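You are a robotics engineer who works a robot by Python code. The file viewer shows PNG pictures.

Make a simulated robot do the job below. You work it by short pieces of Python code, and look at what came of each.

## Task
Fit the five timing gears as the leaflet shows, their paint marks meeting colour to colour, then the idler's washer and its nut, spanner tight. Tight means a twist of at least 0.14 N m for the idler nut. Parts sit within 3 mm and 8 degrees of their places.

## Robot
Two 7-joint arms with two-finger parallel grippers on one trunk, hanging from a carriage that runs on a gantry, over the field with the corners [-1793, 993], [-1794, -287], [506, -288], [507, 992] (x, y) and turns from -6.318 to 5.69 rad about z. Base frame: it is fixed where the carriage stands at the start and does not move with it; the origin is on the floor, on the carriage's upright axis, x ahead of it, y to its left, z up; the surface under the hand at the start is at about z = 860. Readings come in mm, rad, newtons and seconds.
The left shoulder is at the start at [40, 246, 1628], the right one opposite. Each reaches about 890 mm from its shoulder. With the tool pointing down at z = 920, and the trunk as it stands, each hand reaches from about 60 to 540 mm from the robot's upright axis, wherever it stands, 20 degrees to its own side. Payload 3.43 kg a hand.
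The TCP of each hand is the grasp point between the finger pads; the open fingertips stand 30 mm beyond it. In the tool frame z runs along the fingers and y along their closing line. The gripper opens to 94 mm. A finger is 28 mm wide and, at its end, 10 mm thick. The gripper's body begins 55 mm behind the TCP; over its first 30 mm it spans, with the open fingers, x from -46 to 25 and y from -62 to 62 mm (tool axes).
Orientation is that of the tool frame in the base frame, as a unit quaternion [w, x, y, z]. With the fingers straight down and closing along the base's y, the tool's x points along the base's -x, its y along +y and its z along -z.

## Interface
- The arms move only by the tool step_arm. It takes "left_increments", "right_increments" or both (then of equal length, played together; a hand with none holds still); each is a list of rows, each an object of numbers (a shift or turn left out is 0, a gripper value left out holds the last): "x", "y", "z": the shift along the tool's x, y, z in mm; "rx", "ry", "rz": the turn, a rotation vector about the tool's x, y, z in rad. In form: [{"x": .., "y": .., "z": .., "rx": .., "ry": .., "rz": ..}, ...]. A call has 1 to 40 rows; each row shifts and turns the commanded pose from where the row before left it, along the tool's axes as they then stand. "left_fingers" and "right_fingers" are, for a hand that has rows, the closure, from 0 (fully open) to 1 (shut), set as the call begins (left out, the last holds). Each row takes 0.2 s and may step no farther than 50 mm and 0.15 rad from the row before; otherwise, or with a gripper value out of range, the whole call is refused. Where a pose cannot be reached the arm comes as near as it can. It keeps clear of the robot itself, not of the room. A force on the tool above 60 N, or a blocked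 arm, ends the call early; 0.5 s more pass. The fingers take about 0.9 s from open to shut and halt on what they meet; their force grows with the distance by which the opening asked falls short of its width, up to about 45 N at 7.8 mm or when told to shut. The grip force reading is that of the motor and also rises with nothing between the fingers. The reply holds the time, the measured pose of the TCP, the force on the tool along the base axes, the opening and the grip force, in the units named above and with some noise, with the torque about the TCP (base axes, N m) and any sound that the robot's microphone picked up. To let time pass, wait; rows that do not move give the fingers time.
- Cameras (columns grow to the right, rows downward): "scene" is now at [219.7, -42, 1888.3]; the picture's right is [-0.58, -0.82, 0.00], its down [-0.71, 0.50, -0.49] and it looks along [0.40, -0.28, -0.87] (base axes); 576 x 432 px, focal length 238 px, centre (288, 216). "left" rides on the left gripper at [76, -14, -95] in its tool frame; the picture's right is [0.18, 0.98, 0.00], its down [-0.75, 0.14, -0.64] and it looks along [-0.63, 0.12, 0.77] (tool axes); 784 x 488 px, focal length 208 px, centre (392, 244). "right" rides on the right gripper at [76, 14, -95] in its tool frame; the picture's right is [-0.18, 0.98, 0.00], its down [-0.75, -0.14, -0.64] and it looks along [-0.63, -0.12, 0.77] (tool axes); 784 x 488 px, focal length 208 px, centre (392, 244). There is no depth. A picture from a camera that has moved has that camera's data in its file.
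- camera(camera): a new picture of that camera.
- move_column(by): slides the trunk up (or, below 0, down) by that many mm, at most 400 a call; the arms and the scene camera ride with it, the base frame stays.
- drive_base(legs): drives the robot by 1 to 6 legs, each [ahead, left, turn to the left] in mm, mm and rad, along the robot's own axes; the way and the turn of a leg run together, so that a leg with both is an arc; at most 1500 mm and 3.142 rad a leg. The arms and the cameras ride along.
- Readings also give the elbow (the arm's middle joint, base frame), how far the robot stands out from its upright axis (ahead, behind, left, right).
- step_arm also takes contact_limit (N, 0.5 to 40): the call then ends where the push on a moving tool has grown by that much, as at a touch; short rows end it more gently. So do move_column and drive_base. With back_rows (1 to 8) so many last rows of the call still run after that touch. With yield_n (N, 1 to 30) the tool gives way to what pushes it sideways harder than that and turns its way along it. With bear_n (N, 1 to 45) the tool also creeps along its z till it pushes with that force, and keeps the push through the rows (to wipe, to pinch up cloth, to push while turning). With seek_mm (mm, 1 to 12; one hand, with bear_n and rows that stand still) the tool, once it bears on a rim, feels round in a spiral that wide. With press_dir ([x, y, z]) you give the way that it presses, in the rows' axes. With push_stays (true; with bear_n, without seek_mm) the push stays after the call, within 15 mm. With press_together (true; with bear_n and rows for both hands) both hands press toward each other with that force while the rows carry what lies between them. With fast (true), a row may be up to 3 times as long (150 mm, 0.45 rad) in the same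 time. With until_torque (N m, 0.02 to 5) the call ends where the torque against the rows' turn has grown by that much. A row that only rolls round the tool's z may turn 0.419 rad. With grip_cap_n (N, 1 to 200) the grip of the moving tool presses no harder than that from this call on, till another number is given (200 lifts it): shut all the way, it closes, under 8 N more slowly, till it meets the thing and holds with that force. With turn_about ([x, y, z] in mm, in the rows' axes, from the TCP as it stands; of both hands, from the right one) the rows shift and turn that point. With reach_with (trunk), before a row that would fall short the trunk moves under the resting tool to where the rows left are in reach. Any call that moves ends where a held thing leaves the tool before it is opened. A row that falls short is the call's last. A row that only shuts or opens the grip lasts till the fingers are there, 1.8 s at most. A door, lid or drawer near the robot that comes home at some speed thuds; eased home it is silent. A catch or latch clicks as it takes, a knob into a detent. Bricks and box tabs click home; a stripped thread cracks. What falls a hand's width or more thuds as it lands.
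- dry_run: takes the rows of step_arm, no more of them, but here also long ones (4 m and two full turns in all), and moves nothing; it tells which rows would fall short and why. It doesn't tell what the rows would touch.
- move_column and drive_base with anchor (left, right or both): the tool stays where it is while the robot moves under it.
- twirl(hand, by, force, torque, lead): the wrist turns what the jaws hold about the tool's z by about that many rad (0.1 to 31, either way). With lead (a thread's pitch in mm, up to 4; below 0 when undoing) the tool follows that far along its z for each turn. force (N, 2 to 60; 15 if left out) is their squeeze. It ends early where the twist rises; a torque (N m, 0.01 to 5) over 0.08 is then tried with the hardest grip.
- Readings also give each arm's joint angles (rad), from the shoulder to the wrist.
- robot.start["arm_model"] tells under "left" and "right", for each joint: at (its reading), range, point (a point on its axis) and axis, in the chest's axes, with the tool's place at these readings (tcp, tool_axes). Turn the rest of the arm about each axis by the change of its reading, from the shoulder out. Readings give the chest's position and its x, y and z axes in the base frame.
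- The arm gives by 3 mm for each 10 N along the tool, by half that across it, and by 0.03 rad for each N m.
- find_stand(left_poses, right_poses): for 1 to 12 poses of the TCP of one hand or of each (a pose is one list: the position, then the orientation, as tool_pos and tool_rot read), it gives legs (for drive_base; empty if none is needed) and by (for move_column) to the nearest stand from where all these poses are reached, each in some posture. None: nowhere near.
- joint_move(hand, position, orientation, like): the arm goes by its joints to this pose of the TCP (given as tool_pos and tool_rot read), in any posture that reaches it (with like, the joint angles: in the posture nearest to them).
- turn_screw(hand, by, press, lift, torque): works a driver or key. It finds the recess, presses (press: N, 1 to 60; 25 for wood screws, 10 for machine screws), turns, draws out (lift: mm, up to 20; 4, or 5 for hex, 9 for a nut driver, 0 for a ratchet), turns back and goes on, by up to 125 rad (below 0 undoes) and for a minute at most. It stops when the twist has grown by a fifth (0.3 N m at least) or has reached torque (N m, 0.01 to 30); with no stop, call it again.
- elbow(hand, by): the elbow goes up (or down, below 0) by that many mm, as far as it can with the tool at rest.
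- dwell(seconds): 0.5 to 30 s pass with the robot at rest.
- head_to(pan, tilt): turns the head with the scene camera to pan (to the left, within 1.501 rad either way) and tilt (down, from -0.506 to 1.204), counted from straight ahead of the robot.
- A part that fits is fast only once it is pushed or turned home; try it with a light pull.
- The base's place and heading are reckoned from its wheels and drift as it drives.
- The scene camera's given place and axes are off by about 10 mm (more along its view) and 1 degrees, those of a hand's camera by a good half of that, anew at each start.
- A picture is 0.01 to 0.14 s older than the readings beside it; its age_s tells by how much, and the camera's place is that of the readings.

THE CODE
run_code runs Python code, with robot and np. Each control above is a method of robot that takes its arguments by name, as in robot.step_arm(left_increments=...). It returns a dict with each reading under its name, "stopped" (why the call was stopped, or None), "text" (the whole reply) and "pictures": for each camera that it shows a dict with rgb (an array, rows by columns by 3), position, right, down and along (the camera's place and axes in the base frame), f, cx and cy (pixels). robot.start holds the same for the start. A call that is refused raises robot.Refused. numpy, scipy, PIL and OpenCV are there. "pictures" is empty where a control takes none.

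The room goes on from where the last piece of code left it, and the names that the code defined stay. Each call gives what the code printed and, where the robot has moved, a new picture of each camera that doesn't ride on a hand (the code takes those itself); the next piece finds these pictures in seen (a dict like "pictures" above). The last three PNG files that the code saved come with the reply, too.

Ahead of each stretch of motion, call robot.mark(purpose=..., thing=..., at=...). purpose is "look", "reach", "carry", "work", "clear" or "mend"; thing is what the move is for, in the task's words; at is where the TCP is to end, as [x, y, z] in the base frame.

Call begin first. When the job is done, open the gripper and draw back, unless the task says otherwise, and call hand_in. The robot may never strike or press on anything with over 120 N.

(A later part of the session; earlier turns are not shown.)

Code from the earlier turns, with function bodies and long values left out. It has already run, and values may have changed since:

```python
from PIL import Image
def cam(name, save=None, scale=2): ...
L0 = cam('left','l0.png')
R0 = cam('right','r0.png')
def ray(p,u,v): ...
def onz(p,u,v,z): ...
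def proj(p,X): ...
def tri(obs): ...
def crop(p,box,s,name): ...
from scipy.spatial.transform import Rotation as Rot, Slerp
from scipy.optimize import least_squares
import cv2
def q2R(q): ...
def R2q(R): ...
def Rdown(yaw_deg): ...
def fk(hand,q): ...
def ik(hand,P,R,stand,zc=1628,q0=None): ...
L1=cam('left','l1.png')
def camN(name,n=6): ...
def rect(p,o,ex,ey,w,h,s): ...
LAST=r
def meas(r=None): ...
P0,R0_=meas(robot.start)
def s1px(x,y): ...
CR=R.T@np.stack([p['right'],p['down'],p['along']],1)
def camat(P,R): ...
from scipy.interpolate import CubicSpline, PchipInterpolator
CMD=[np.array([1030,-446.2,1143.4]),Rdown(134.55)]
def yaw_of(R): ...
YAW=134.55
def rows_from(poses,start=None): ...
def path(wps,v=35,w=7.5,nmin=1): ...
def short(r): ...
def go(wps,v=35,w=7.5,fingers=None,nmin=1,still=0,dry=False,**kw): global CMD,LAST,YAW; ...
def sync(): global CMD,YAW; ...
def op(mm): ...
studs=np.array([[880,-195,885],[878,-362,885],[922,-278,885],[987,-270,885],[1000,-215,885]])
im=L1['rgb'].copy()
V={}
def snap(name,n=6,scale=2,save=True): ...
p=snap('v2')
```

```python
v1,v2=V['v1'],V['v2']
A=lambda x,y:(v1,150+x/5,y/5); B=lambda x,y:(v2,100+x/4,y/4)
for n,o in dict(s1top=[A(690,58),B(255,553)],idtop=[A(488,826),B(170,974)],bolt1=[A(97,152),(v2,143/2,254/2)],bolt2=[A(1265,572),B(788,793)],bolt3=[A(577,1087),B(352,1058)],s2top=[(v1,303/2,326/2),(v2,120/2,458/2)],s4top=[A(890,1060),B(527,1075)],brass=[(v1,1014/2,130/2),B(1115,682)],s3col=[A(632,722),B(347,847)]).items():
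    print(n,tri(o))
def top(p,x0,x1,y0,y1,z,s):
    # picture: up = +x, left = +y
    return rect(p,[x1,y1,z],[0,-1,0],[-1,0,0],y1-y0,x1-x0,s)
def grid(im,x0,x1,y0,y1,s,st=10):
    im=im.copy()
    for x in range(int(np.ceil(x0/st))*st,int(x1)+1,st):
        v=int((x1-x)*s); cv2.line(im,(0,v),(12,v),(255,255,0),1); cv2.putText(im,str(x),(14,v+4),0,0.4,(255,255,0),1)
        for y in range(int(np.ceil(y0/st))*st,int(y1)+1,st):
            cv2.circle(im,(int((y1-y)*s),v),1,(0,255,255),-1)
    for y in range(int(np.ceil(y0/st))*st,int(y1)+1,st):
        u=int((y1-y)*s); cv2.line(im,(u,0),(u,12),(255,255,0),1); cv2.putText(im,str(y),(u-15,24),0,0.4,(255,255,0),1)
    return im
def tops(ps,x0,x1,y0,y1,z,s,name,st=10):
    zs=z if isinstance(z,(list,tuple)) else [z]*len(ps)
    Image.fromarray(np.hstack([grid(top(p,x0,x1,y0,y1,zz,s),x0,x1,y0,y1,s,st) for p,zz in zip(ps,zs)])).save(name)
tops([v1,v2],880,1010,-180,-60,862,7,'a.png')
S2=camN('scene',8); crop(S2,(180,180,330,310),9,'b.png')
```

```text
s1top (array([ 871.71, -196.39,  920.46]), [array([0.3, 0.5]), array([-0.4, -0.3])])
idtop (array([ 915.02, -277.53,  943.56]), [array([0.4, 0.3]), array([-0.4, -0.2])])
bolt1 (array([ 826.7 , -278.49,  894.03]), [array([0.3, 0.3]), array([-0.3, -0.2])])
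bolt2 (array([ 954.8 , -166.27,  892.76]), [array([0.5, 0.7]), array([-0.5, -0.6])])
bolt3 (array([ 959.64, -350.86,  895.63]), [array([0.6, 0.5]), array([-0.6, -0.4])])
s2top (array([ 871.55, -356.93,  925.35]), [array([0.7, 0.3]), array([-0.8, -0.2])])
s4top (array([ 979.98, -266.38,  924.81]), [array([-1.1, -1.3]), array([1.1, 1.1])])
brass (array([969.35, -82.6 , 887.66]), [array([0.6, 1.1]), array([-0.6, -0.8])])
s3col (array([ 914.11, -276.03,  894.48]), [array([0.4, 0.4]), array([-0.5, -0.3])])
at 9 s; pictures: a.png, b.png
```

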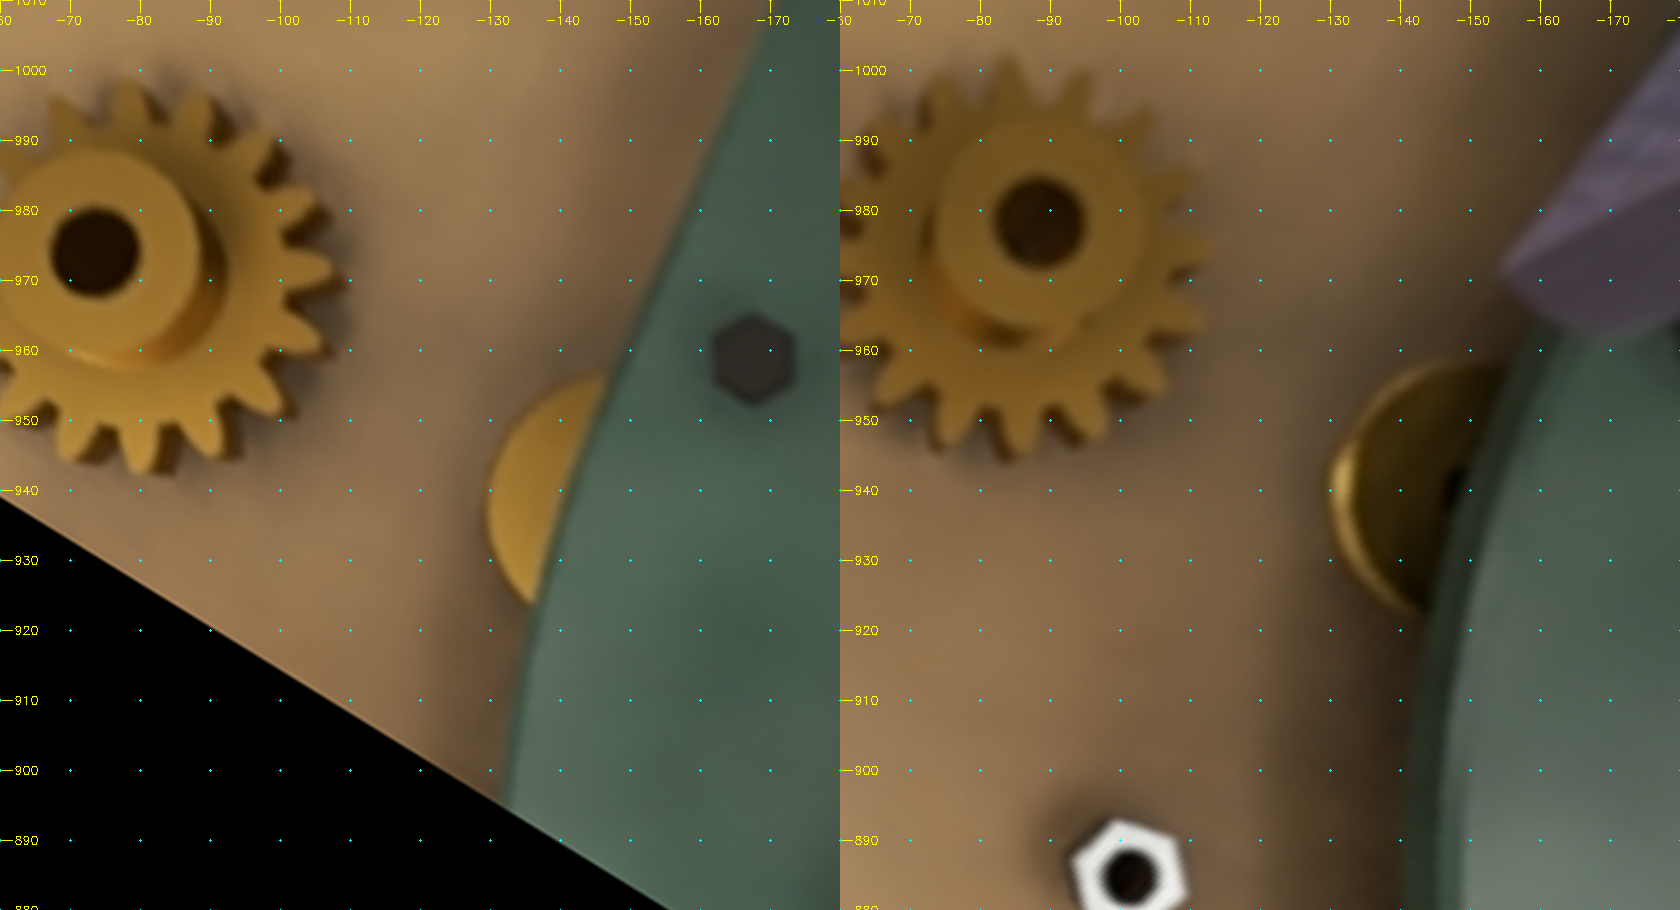

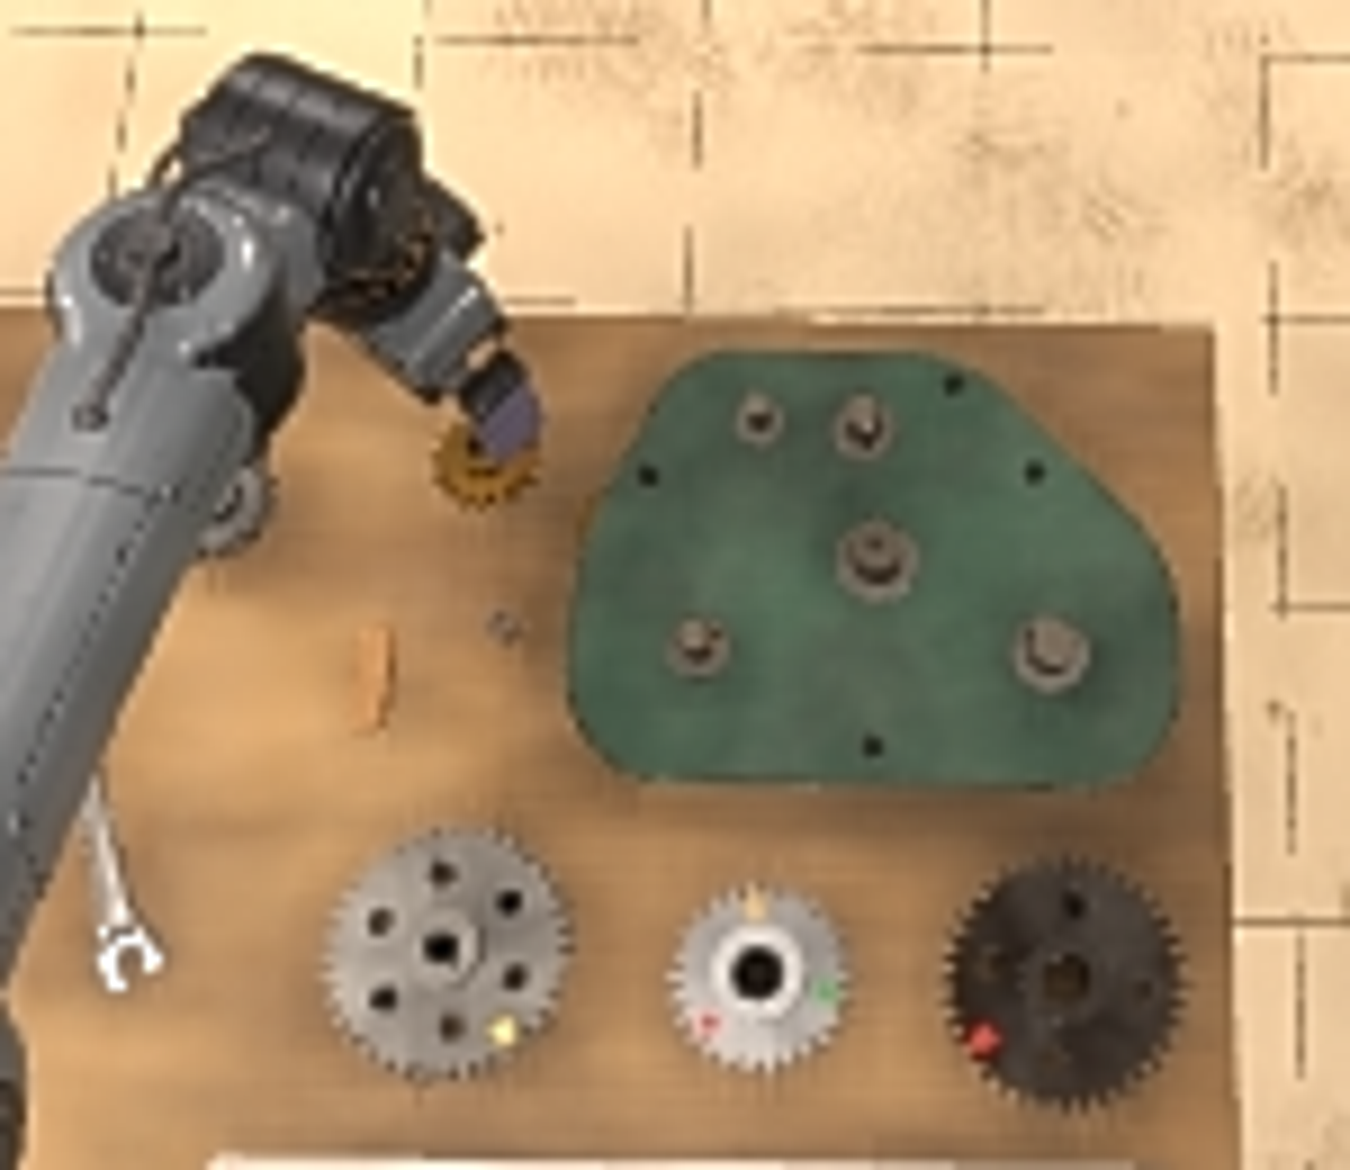

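```python
def overlay(p,box,s,curves,name,pts=()):
    im=Image.fromarray(p['rgb']).crop(box); im=np.array(im.resize((im.width*s,im.height*s),Image.BICUBIC))
    for X,c in curves:
        uv=(proj(p,np.asarray(X,float))-box[:2])*s-0.5
        cv2.polylines(im,[np.round(uv*16).astype(np.int32)],False,c,1,cv2.LINE_AA,4)
    for X,c in pts:
        uv=(proj(p,np.asarray(X,float))-box[:2])*s-0.5
        cv2.drawMarker(im,(int(round(uv[0])),int(round(uv[1]))),c,cv2.MARKER_CROSS,12,1)
    if name: Image.fromarray(im).save(name)
    return im
CT=np.array([76,-14,-93.5])
CR=Rot.from_matrix([x['R'].T@np.stack([x['right'],x['down'],x['along']],1) for x in (v1,v2)]+[CR,R0_.T@np.stack([L0['right'],L0['down'],L0['along']],1)]).mean().as_matrix()
print(CR.round(4).tolist())
pt=camat([0,0,0],np.eye(3)); pt['rgb']=np.clip(255*(v2['rgb']/255.)**0.6,0,255).astype(np.uint8)
cur=[]
for sg in (-1,1):
    cur.append(([[14,sg*47,-30],[14,sg*47,30],[-14,sg*47,30],[-14,sg*47,-30]],(255,0,0)))
    cur.append(([[0,sg*47,-30],[0,sg*47,30],[0,sg*57,30]],(0,255,0)))
overlay(pt,(180,170,600,380),4,cur,'a.png')
print(onz(v2,1062/2,92/2,888))
tops([v2],900,980,0,80,888,12,'b.png')
```

```text
[[0.1837, -0.7526, -0.6324], [0.983, 0.1409, 0.1178], [0.0004, -0.6433, 0.7656]]
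[944.7  48.6 888. ]
at 9 s; pictures: a.png, b.png
```

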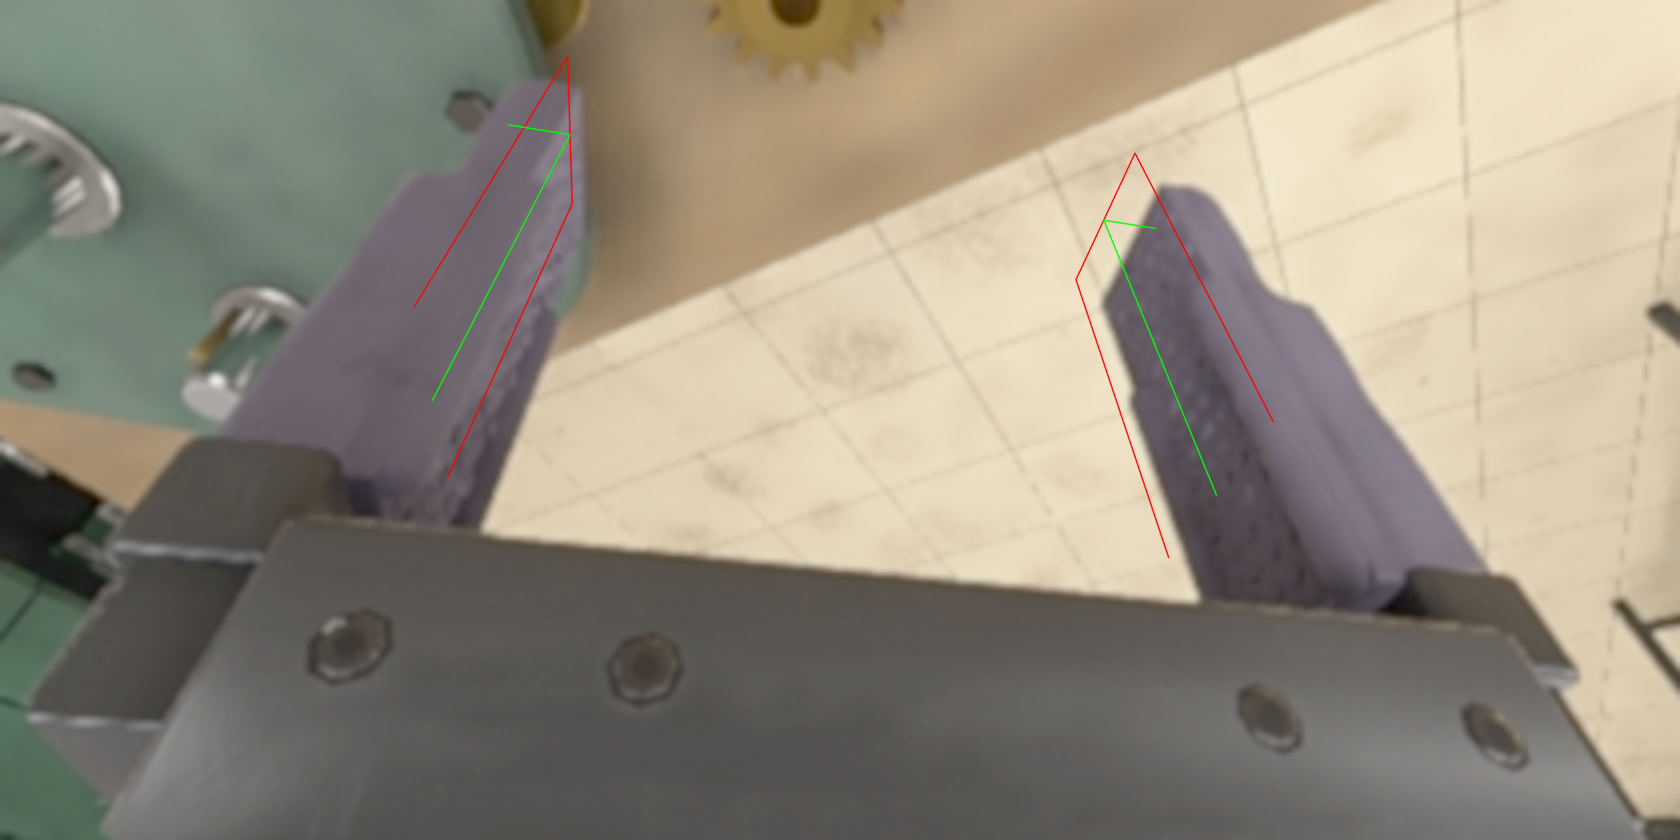

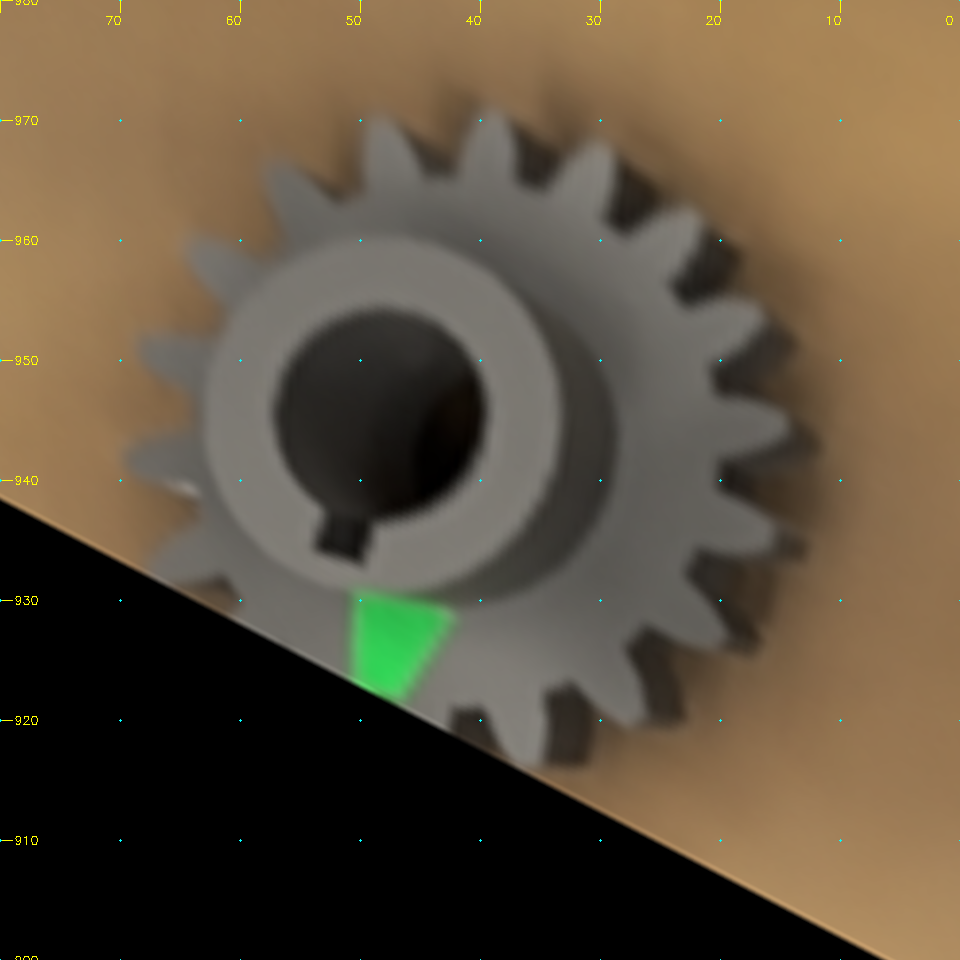

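```python
robot.mark(purpose='reach',thing='small dark timing gear (green mark)',at=[941,48,904])
go([(948,30,968,160),(941,48,942,163)],fingers=op(52))
p=snap('v3')
print(CMD[1].T@(p['position']-CMD[0]), p['R'].T@(p['position']-p['P']))
def gam(p,g=0.6):
    q=dict(p); q['rgb']=np.clip(255*(p['rgb']/255.)**g,0,255).astype(np.uint8); return q
crop(gam(p),(290,110,490,300),7,'a.png')
```

```text
t 10.3 P [942.2  49.5 942.4] yaw 163.0 tilt [-0.05 -0.34] F [0.4, 0.7, -0.2] T [-0.04, 0.0, 0.01] open 52.3 grip 0.1 q [-0.232, -0.178, 1.035, 1.463, -0.302, -1.178, -0.265] elb [632.2, -20.0, 1294.9] stopped: None
   > left joints allow a turn about the tool's z of: [4.887, -0.524]
[ 76.33 -12.06 -93.23] [ 76.95 -14.42 -92.82]
at 10 s; pictures: scene, v3.png, a.png
```

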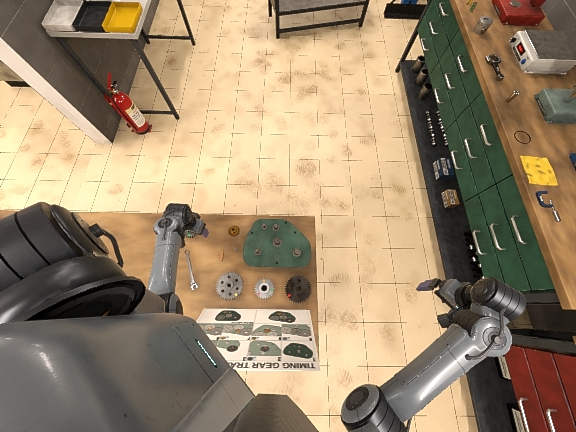

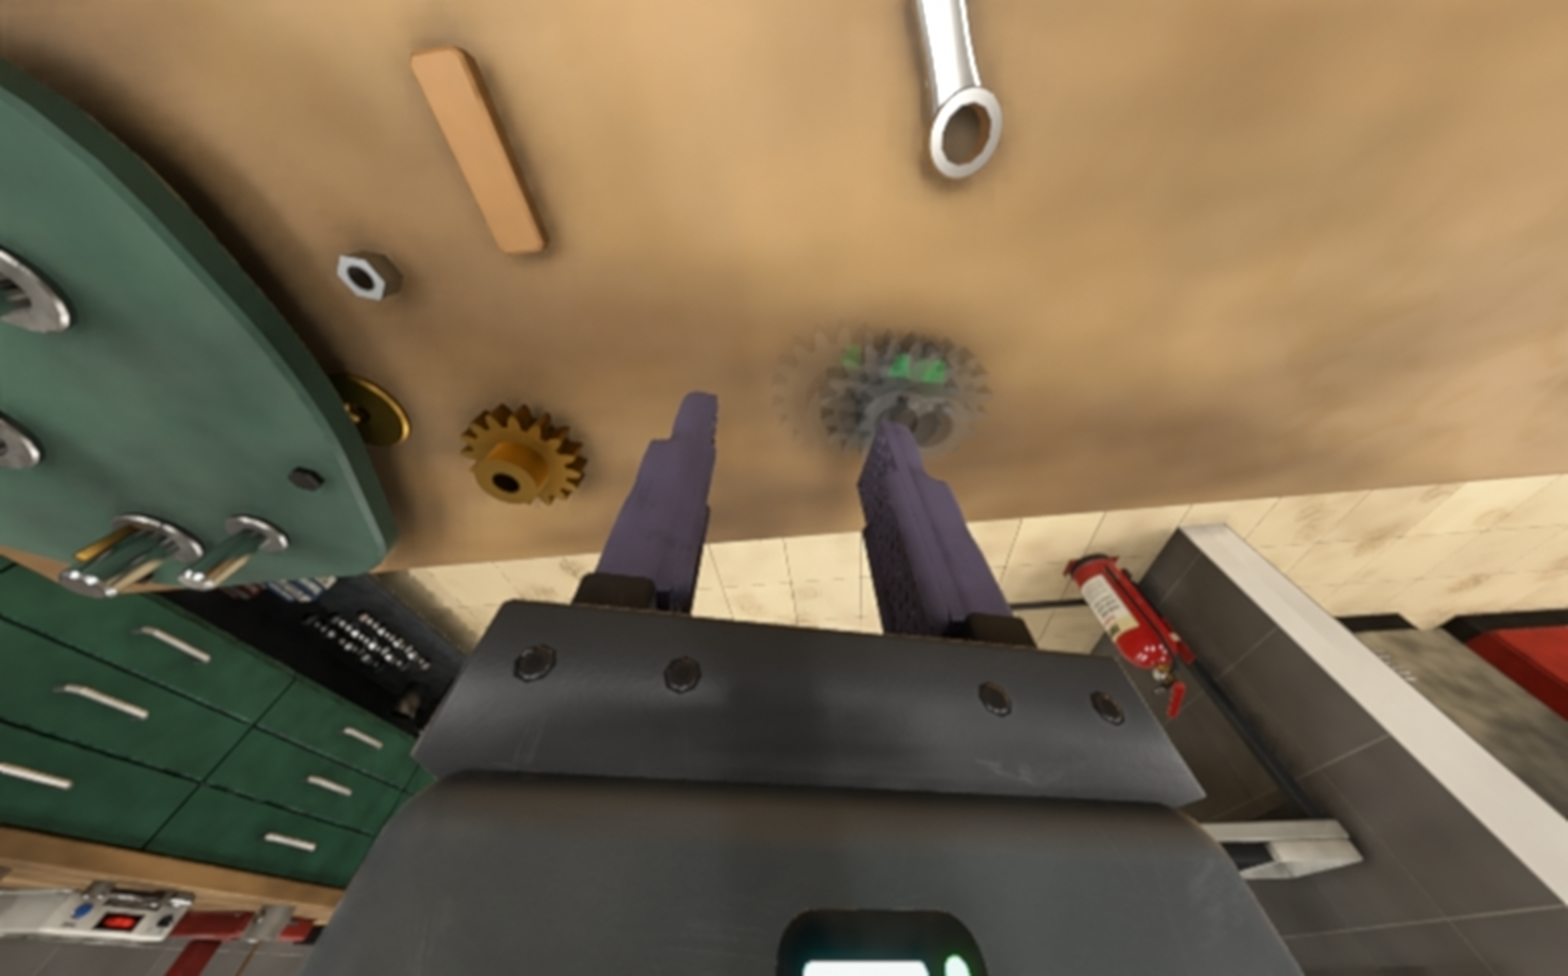

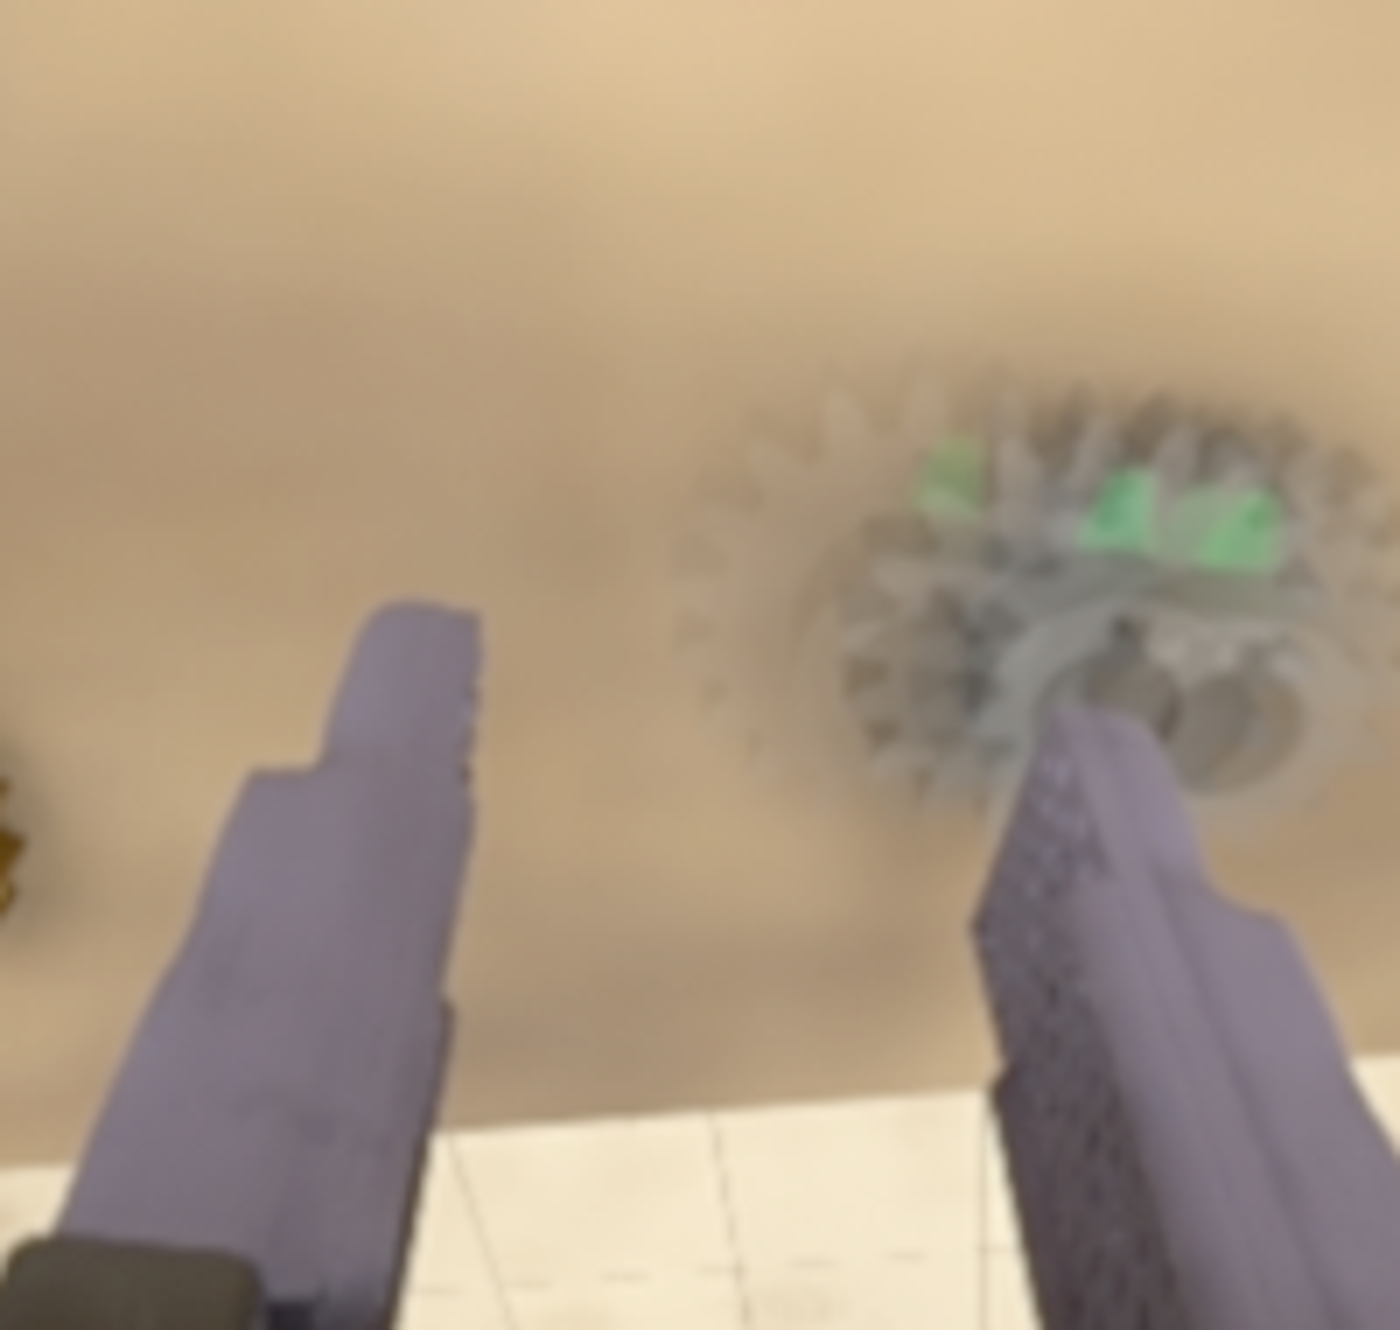

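```python
a=cam('left')
p=snap('v3b')
b=cam('left')
print(np.abs(cv2.GaussianBlur(a['rgb'],(0,0),2).astype(int)-cv2.GaussianBlur(b['rgb'],(0,0),2))[150:240,380:520].max())
print(p['position'],p['sd'],V['v3']['position'],V['v3']['sd'])
print(CMD[1].T@(p['position']-CMD[0]))
crop(gam(p),(330,130,530,280),7,'a.png')
S3=camN('scene',6); crop(S3,(140,180,330,330),7,'b.png')
```

```text
4
[ 864.5   58.6 1035.3] [0. 0. 0.] [ 864.48   58.78 1035.23] [0.04 0.13 0.07]
[ 76.26 -12.23 -93.3 ]
at 10 s; pictures: v3b.png, a.png, b.png
```

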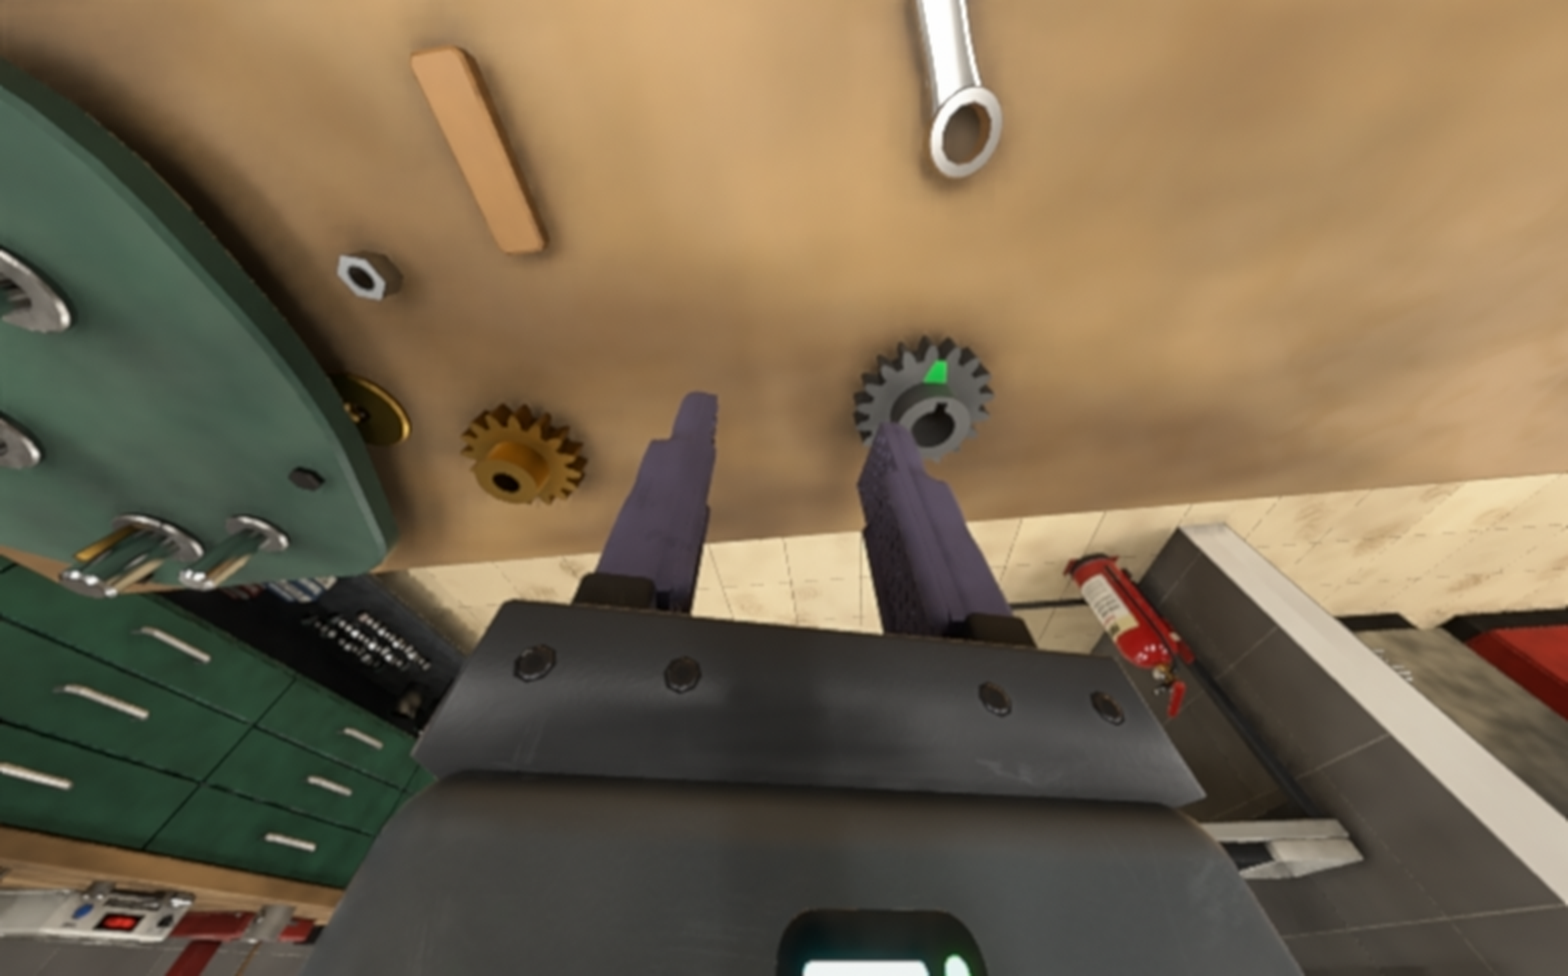

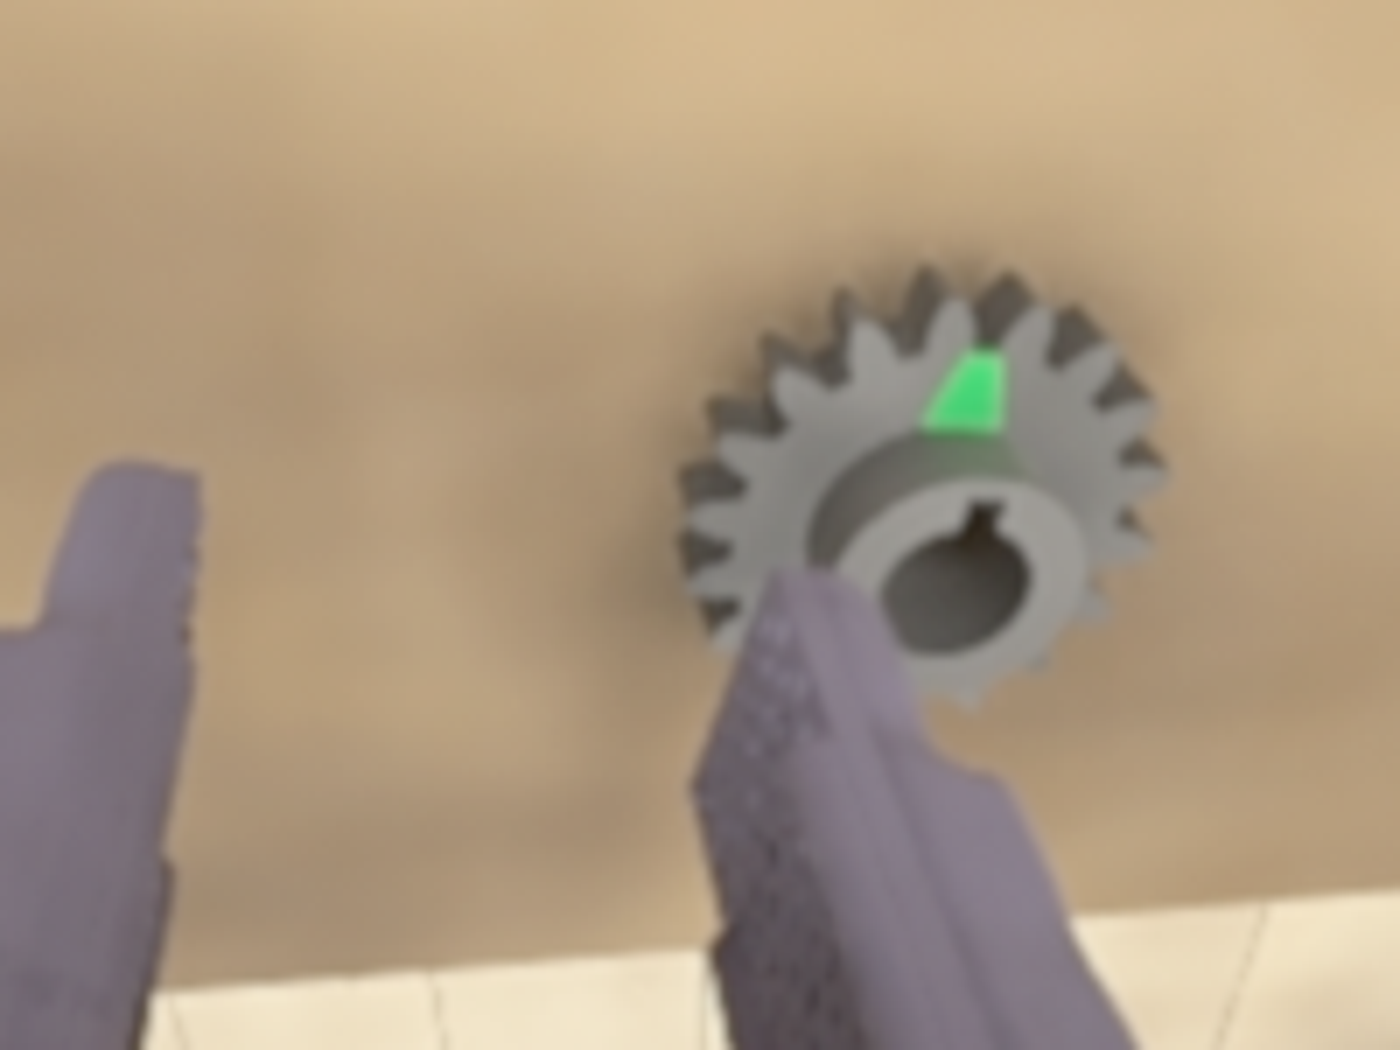

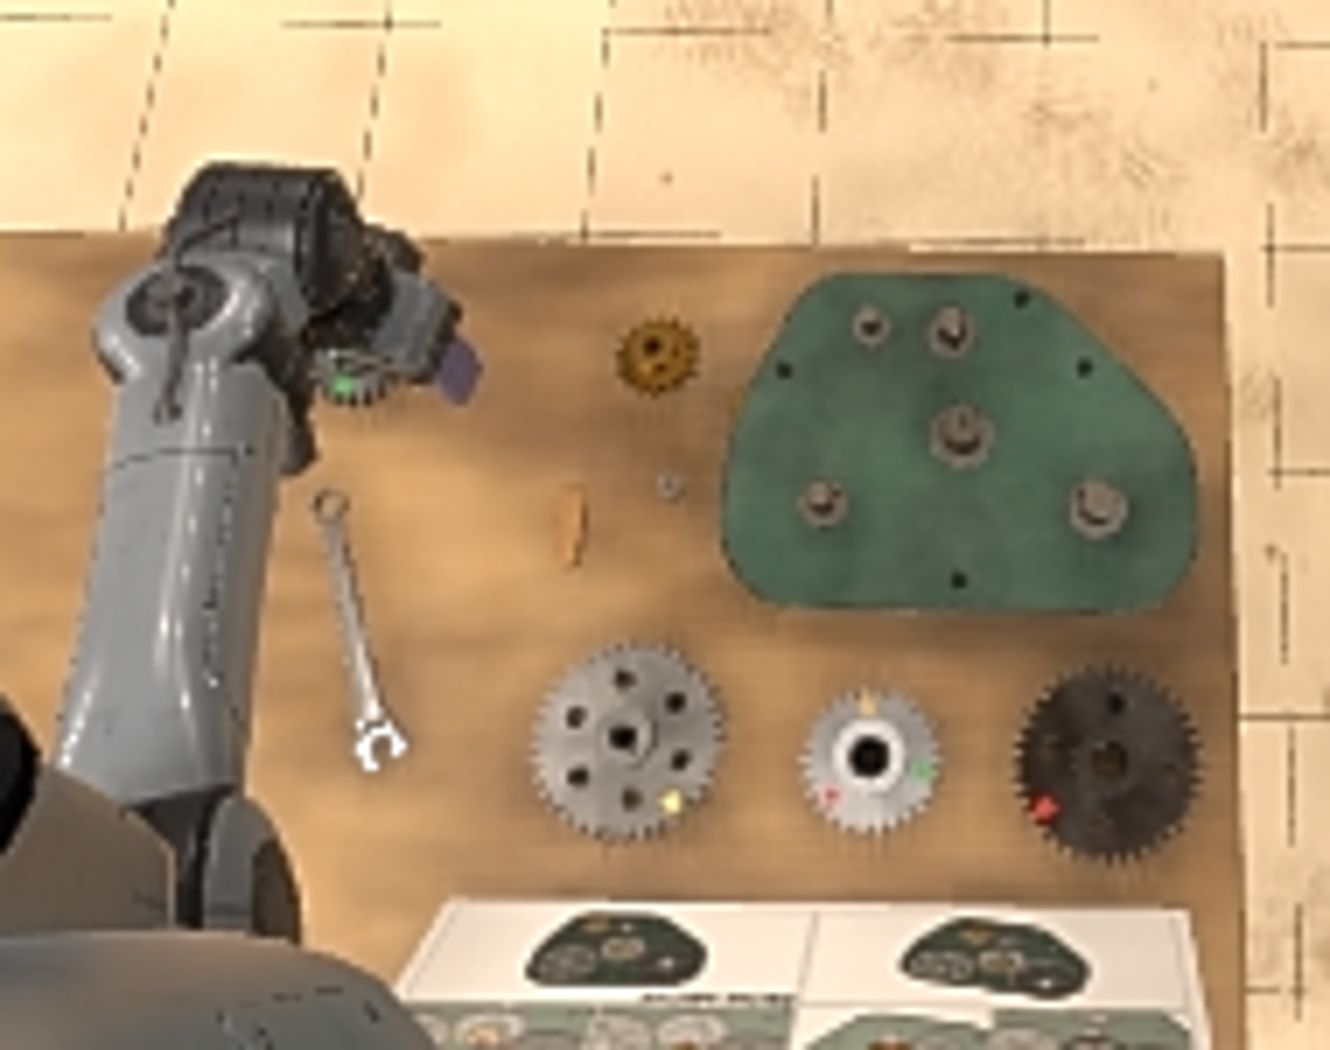

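```python
V['v3']=V['v3b']; del V['v3b']
L1n=dict(L1); V['v0']=L1n
def nomM(p):
    U,_,Vt=np.linalg.svd(np.stack([p['right'],p['down'],p['along']],1)); return U@Vt
def toolpose(p):
    R=nomM(p)@CR.T; return p['position']-R@CT,R
CAL=np.zeros(7)
def corr(p,cal=None):
    cal=CAL if cal is None else cal
    P,R=toolpose(p)
    M=R@Rot.from_rotvec(cal[3:6]).as_matrix()@CR
    return dict(rgb=p.get('rgb'),position=P+R@(CT+cal[:3]),right=M[:,0],down=M[:,1],along=M[:,2],f=208.+cal[6],cx=392.,cy=244.,TP=P,TR=R)
def blob(p,X,rad=11,s=8,kind='dark',dbg=None):
    "centroid (pixel) of a blob near 3D point X"
    x,y,z=X; im=top(p,x-rad,x+rad,y-rad,y+rad,z,s).astype(np.float32)
    n=im.shape[0]; c=n//2
    if kind=='dark': g=im.mean(2)
    else: g=im[...,1]-0.5*(im[...,0]+im[...,2])
    yy,xx=np.mgrid[:n,:n]; rr=np.hypot(xx-c,yy-c)/s
    inner=np.median(g[rr<2]); outer=np.median(g[(rr>rad*0.72)&(rr<rad*0.9)])
    m=(g<(inner+outer)/2).astype(np.uint8)
    k,lab=cv2.connectedComponents(m); m=lab==lab[c,c]
    Xc=np.array([x+rad-yy[m].mean()/s,y+rad-xx[m].mean()/s,z])
    if dbg is not None:
        d=im.clip(0,255).astype(np.uint8).copy(); cs,_=cv2.findContours(m.astype(np.uint8),0,1); cv2.drawContours(d,cs,-1,(255,0,0),1); dbg.append(cv2.resize(d,(200,200)))
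    return proj(p,Xc)
OBS={}; dbg=[]
def addobs(name,view,u,v,z,kind,rad=11):
    p=V[view]; uv=blob(p,onz(p,u,v,z),rad,kind=kind); uv=blob(p,onz(p,*uv,z),rad,kind=kind,dbg=dbg); OBS.setdefault(name,{})[view]=uv
for a in (('b1','v1',341,61),('b1','v2',147,255),('b2','v1',806,228),('b2','v3',306,478),('b3','v1',532,434),('b3','v2',376,528),('b3','v0',843,63)):
    addobs(a[0],a[1],a[2]/2,a[3]/2,892,'green')
for a in (('brass','v1',1014,130),('brass','v2',758,341),('brass','v3',505,482)):
    addobs(a[0],a[1],a[2]/2,a[3]/2,888,'dark')
for a in (('nut','v2',615,152),('nut','v3',361,278)):
    addobs(a[0],a[1],a[2]/2,a[3]/2,869,'dark',7)
def sheet(ims,name,cols=6):
    ims=list(ims)
    while len(ims)%cols: ims.append(np.zeros_like(ims[0]))
    Image.fromarray(np.vstack([np.hstack(ims[i:i+cols]) for i in range(0,len(ims),cols)])).save(name)
sheet(dbg,'a.png')
for n,o in OBS.items(): print(n,tri([(V[k],*uv) for k,uv in o.items()]))
for k in ('v1','v2','v3'):
    P,R=toolpose(V[k]); print(k,P-V[k]['cmd'][0],np.degrees(Rot.from_matrix(R@V[k]['cmd'][1].T).as_rotvec()))
ims=[]
for k,c in (('v1',(322,208)),('v1',(468,232)),('v3',(352,212)),('v3',(441,228))):
    box=(c[0]-22,c[1]-26,c[0]+22,c[1]+30); ims.append(overlay(gam(V[k],0.7),box,10,[],None)); print(box)
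sheet(ims,'b.png',4)
```

```text
b1 (array([ 827.86, -277.17,  894.35]), [array([0.6, 0.5]), array([-0.6, -0.3])])
b2 (array([ 954.69, -166.28,  891.73]), [array([0.3, 0.3]), array([-0.4, -0.3])])
b3 (array([ 959.78, -353.03,  893.64]), [array([-0.2,  0.4]), array([-0.8, -0.9]), array([0.8, 1. ])])
brass (array([969.67, -82.6 , 887.72]), [array([0.6, 1.3]), array([-0.5, -0.8]), array([-0.2, -0.2])])
nut (array([885.53, -98.91, 870.99]), [array([-0.5, -0.4]), array([0.6, 0.5])])
v1 [ 0.35  0.59 -0.88] [-0.1   0.13 -0.26]
v2 [ 1.39  0.47 -0.48] [ 0.04  0.22 -0.11]
v3 [-0.    1.25 -0.37] [-0.18  0.15 -0.16]
(300, 182, 344, 238)
(446, 206, 490, 262)
(330, 186, 374, 242)
(419, 202, 463, 258)
at 10 s; pictures: a.png, b.png
```

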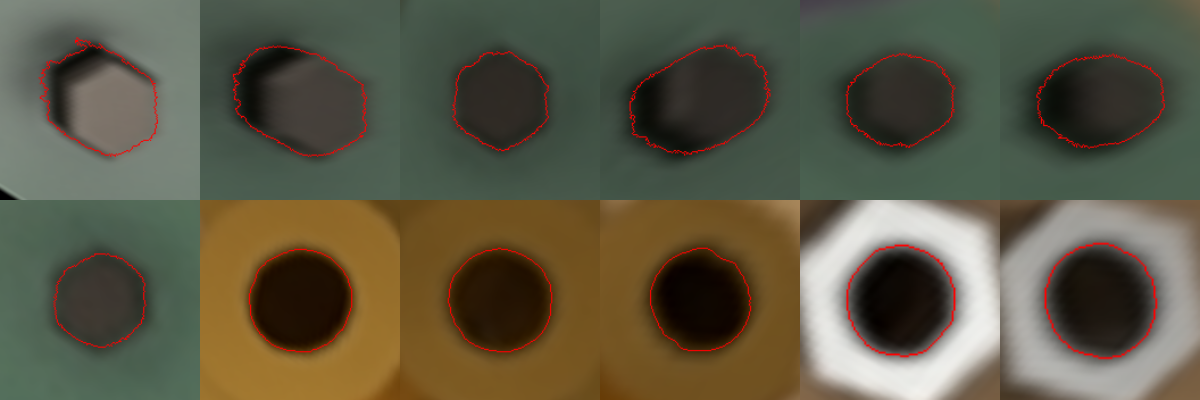

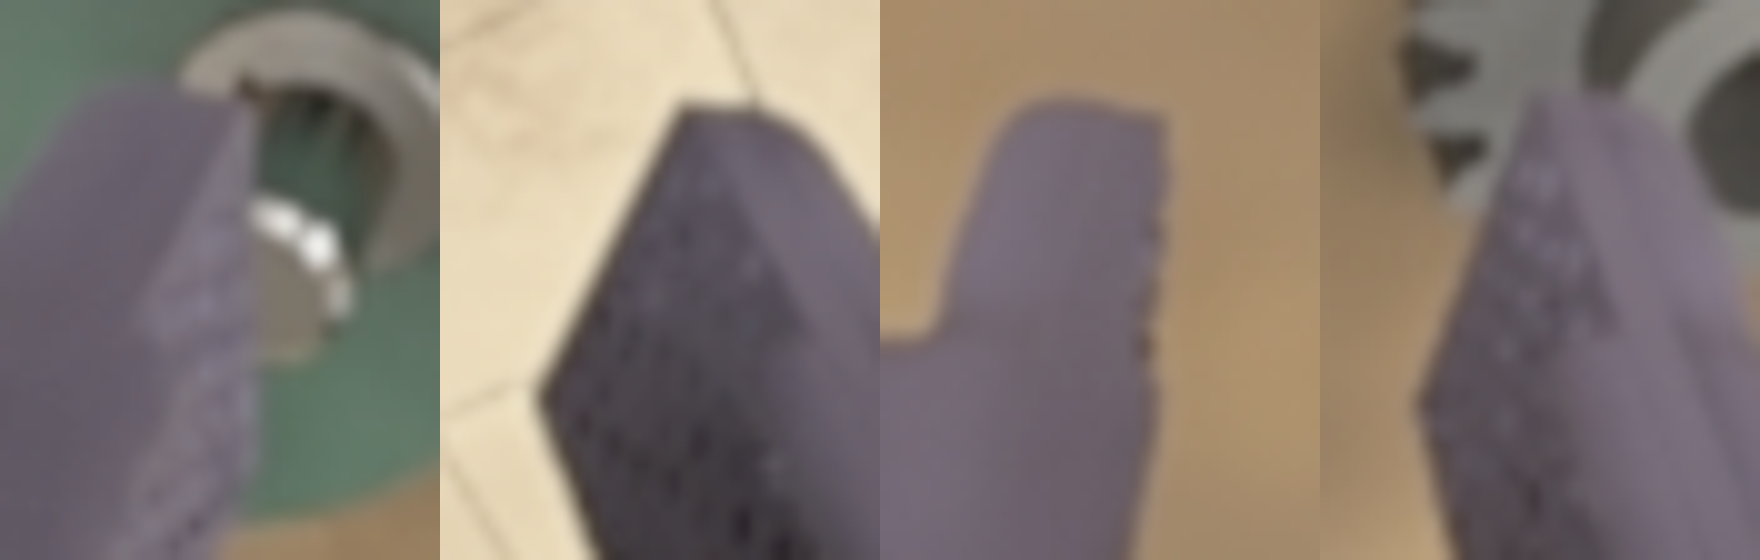

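```python
FING=[(1,-47.05,325.6,192.4,1),(-1,-47.05,325.6,228.3,.5),(1,47.05,470.1,216.0,1),(-1,47.05,455.6,245.8,1),(1,-26.15,358.8,197.7,1),(1,26.15,440.3,211.0,1),(-1,26.15,428.5,242.2,1)]
SCR=[(180+349/4,170+646/4),(180+645/4,170+668/4),(180+1269/4,170+717/4),(180+1494/4,170+736/4)]
PT0=camat([0,0,0],np.eye(3))
PTS={}
def ba(verbose=True):
    global CAL
    names=[n for n in OBS if len(OBS[n])>=2]
    X0=np.concatenate([tri([(V[k],*uv) for k,uv in OBS[n].items()])[0] for n in names])
    def f(x):
        cal=x[:7]; hw,tz,dy,sx,sz,sy1,sy2=x[7:14]; X=x[14:].reshape(-1,3); res=[]
        cs={k:corr(V[k],cal) for k in set(k for n in names for k in OBS[n])}
        for n,Xi in zip(names,X):
            for k,uv in OBS[n].items(): res+=list((proj(cs[k],Xi)-uv)/0.3)
        c=corr(PT0,cal)
        for sg,y,u,v,w in FING: res+=list(w*(proj(c,[sg*hw,y+np.sign(y)*dy,tz])-[u,v])/0.6)
        for y,uv in zip((-sy1,-sy2,sy2,sy1),SCR): res+=list((proj(c,[sx,y,sz])-uv)/0.8)
        res+=list(cal[:3]/5)+list(cal[3:6]/0.01)+[cal[6]/0.5,(hw-13.5)/1.5,(tz-30)/1.,dy/0.5,(sx-25)/1]
        return np.array(res)
    s=least_squares(f,np.r_[CAL,13.5,30,0,25,-65,40,20,X0],loss='soft_l1',x_scale='jac')
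    CAL=s.x[:7]; sd=np.sqrt(np.diag(np.linalg.inv(s.jac.T@s.jac)))
    print('dT',CAL[:3],sd[:3],'dR deg',np.degrees(CAL[3:6]),np.degrees(sd[3:6]),'df',CAL[6].round(2),'extra',s.x[7:14],'rms',np.sqrt(np.mean(s.fun**2)).round(2))
    for n,Xi in zip(names,s.x[14:].reshape(-1,3)):
        PTS[n]=Xi
        if verbose: print(n,Xi,{k:(proj(corr(V[k]),Xi)-uv).round(1).tolist() for k,uv in OBS[n].items()})
    return s
s=ba(); print(s.fun[-33:].round(1))
c3=corr(V['v3'])
print(onz(c3,330+957/7,130+592/7,PTS['brass'][2]))
tops([c3,c3],905,985,55,135,[PTS['brass'][2],PTS['brass'][2]-16],10,'a.png')
```

```text
dT [ 0.16 -3.21  6.83] [1.09 0.53 1.65] dR deg [-0.11  0.16  0.36] [0.16 0.25 0.09] df -0.19 extra [ 13.2   29.85  -0.17  24.84 -62.28  37.55  20.54] rms 0.87
b1 [ 824.15 -278.45  886.79] {'v1': [0.2, 0.1], 'v2': [-0.2, -0.1]}
b2 [ 951.7  -168.14  885.12] {'v1': [-0.1, -0.1], 'v3': [0.1, 0.1]}
b3 [ 956.18 -354.11  886.56] {'v1': [0.1, 0.3], 'v2': [-0.1, -0.4], 'v0': [0.0, -0.0]}
brass [966.74 -84.69 881.6 ] {'v1': [0.2, 0.2], 'v2': [-0.7, -0.8], 'v3': [0.1, 0.1]}
nut [ 882.73 -100.8   864.87] {'v2': [-1.2, -0.2], 'v3': [0.2, 0.2]}
[-1.3  0.   0.2 -0.6  0.9 -0.4  0.2  0.1  1.1  0.4 -0.2 -0.2 -0.2 -0.3  0.4 -0.8 -0.3 -0.2 -0.5  0.6  0.5  0.5  0.  -0.6  1.4 -0.2  0.3  0.6 -0.4 -0.2 -0.2
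 -0.3 -0.2]
[960.83 105.37 881.6 ]
at 10 s; pictures: a.png
```

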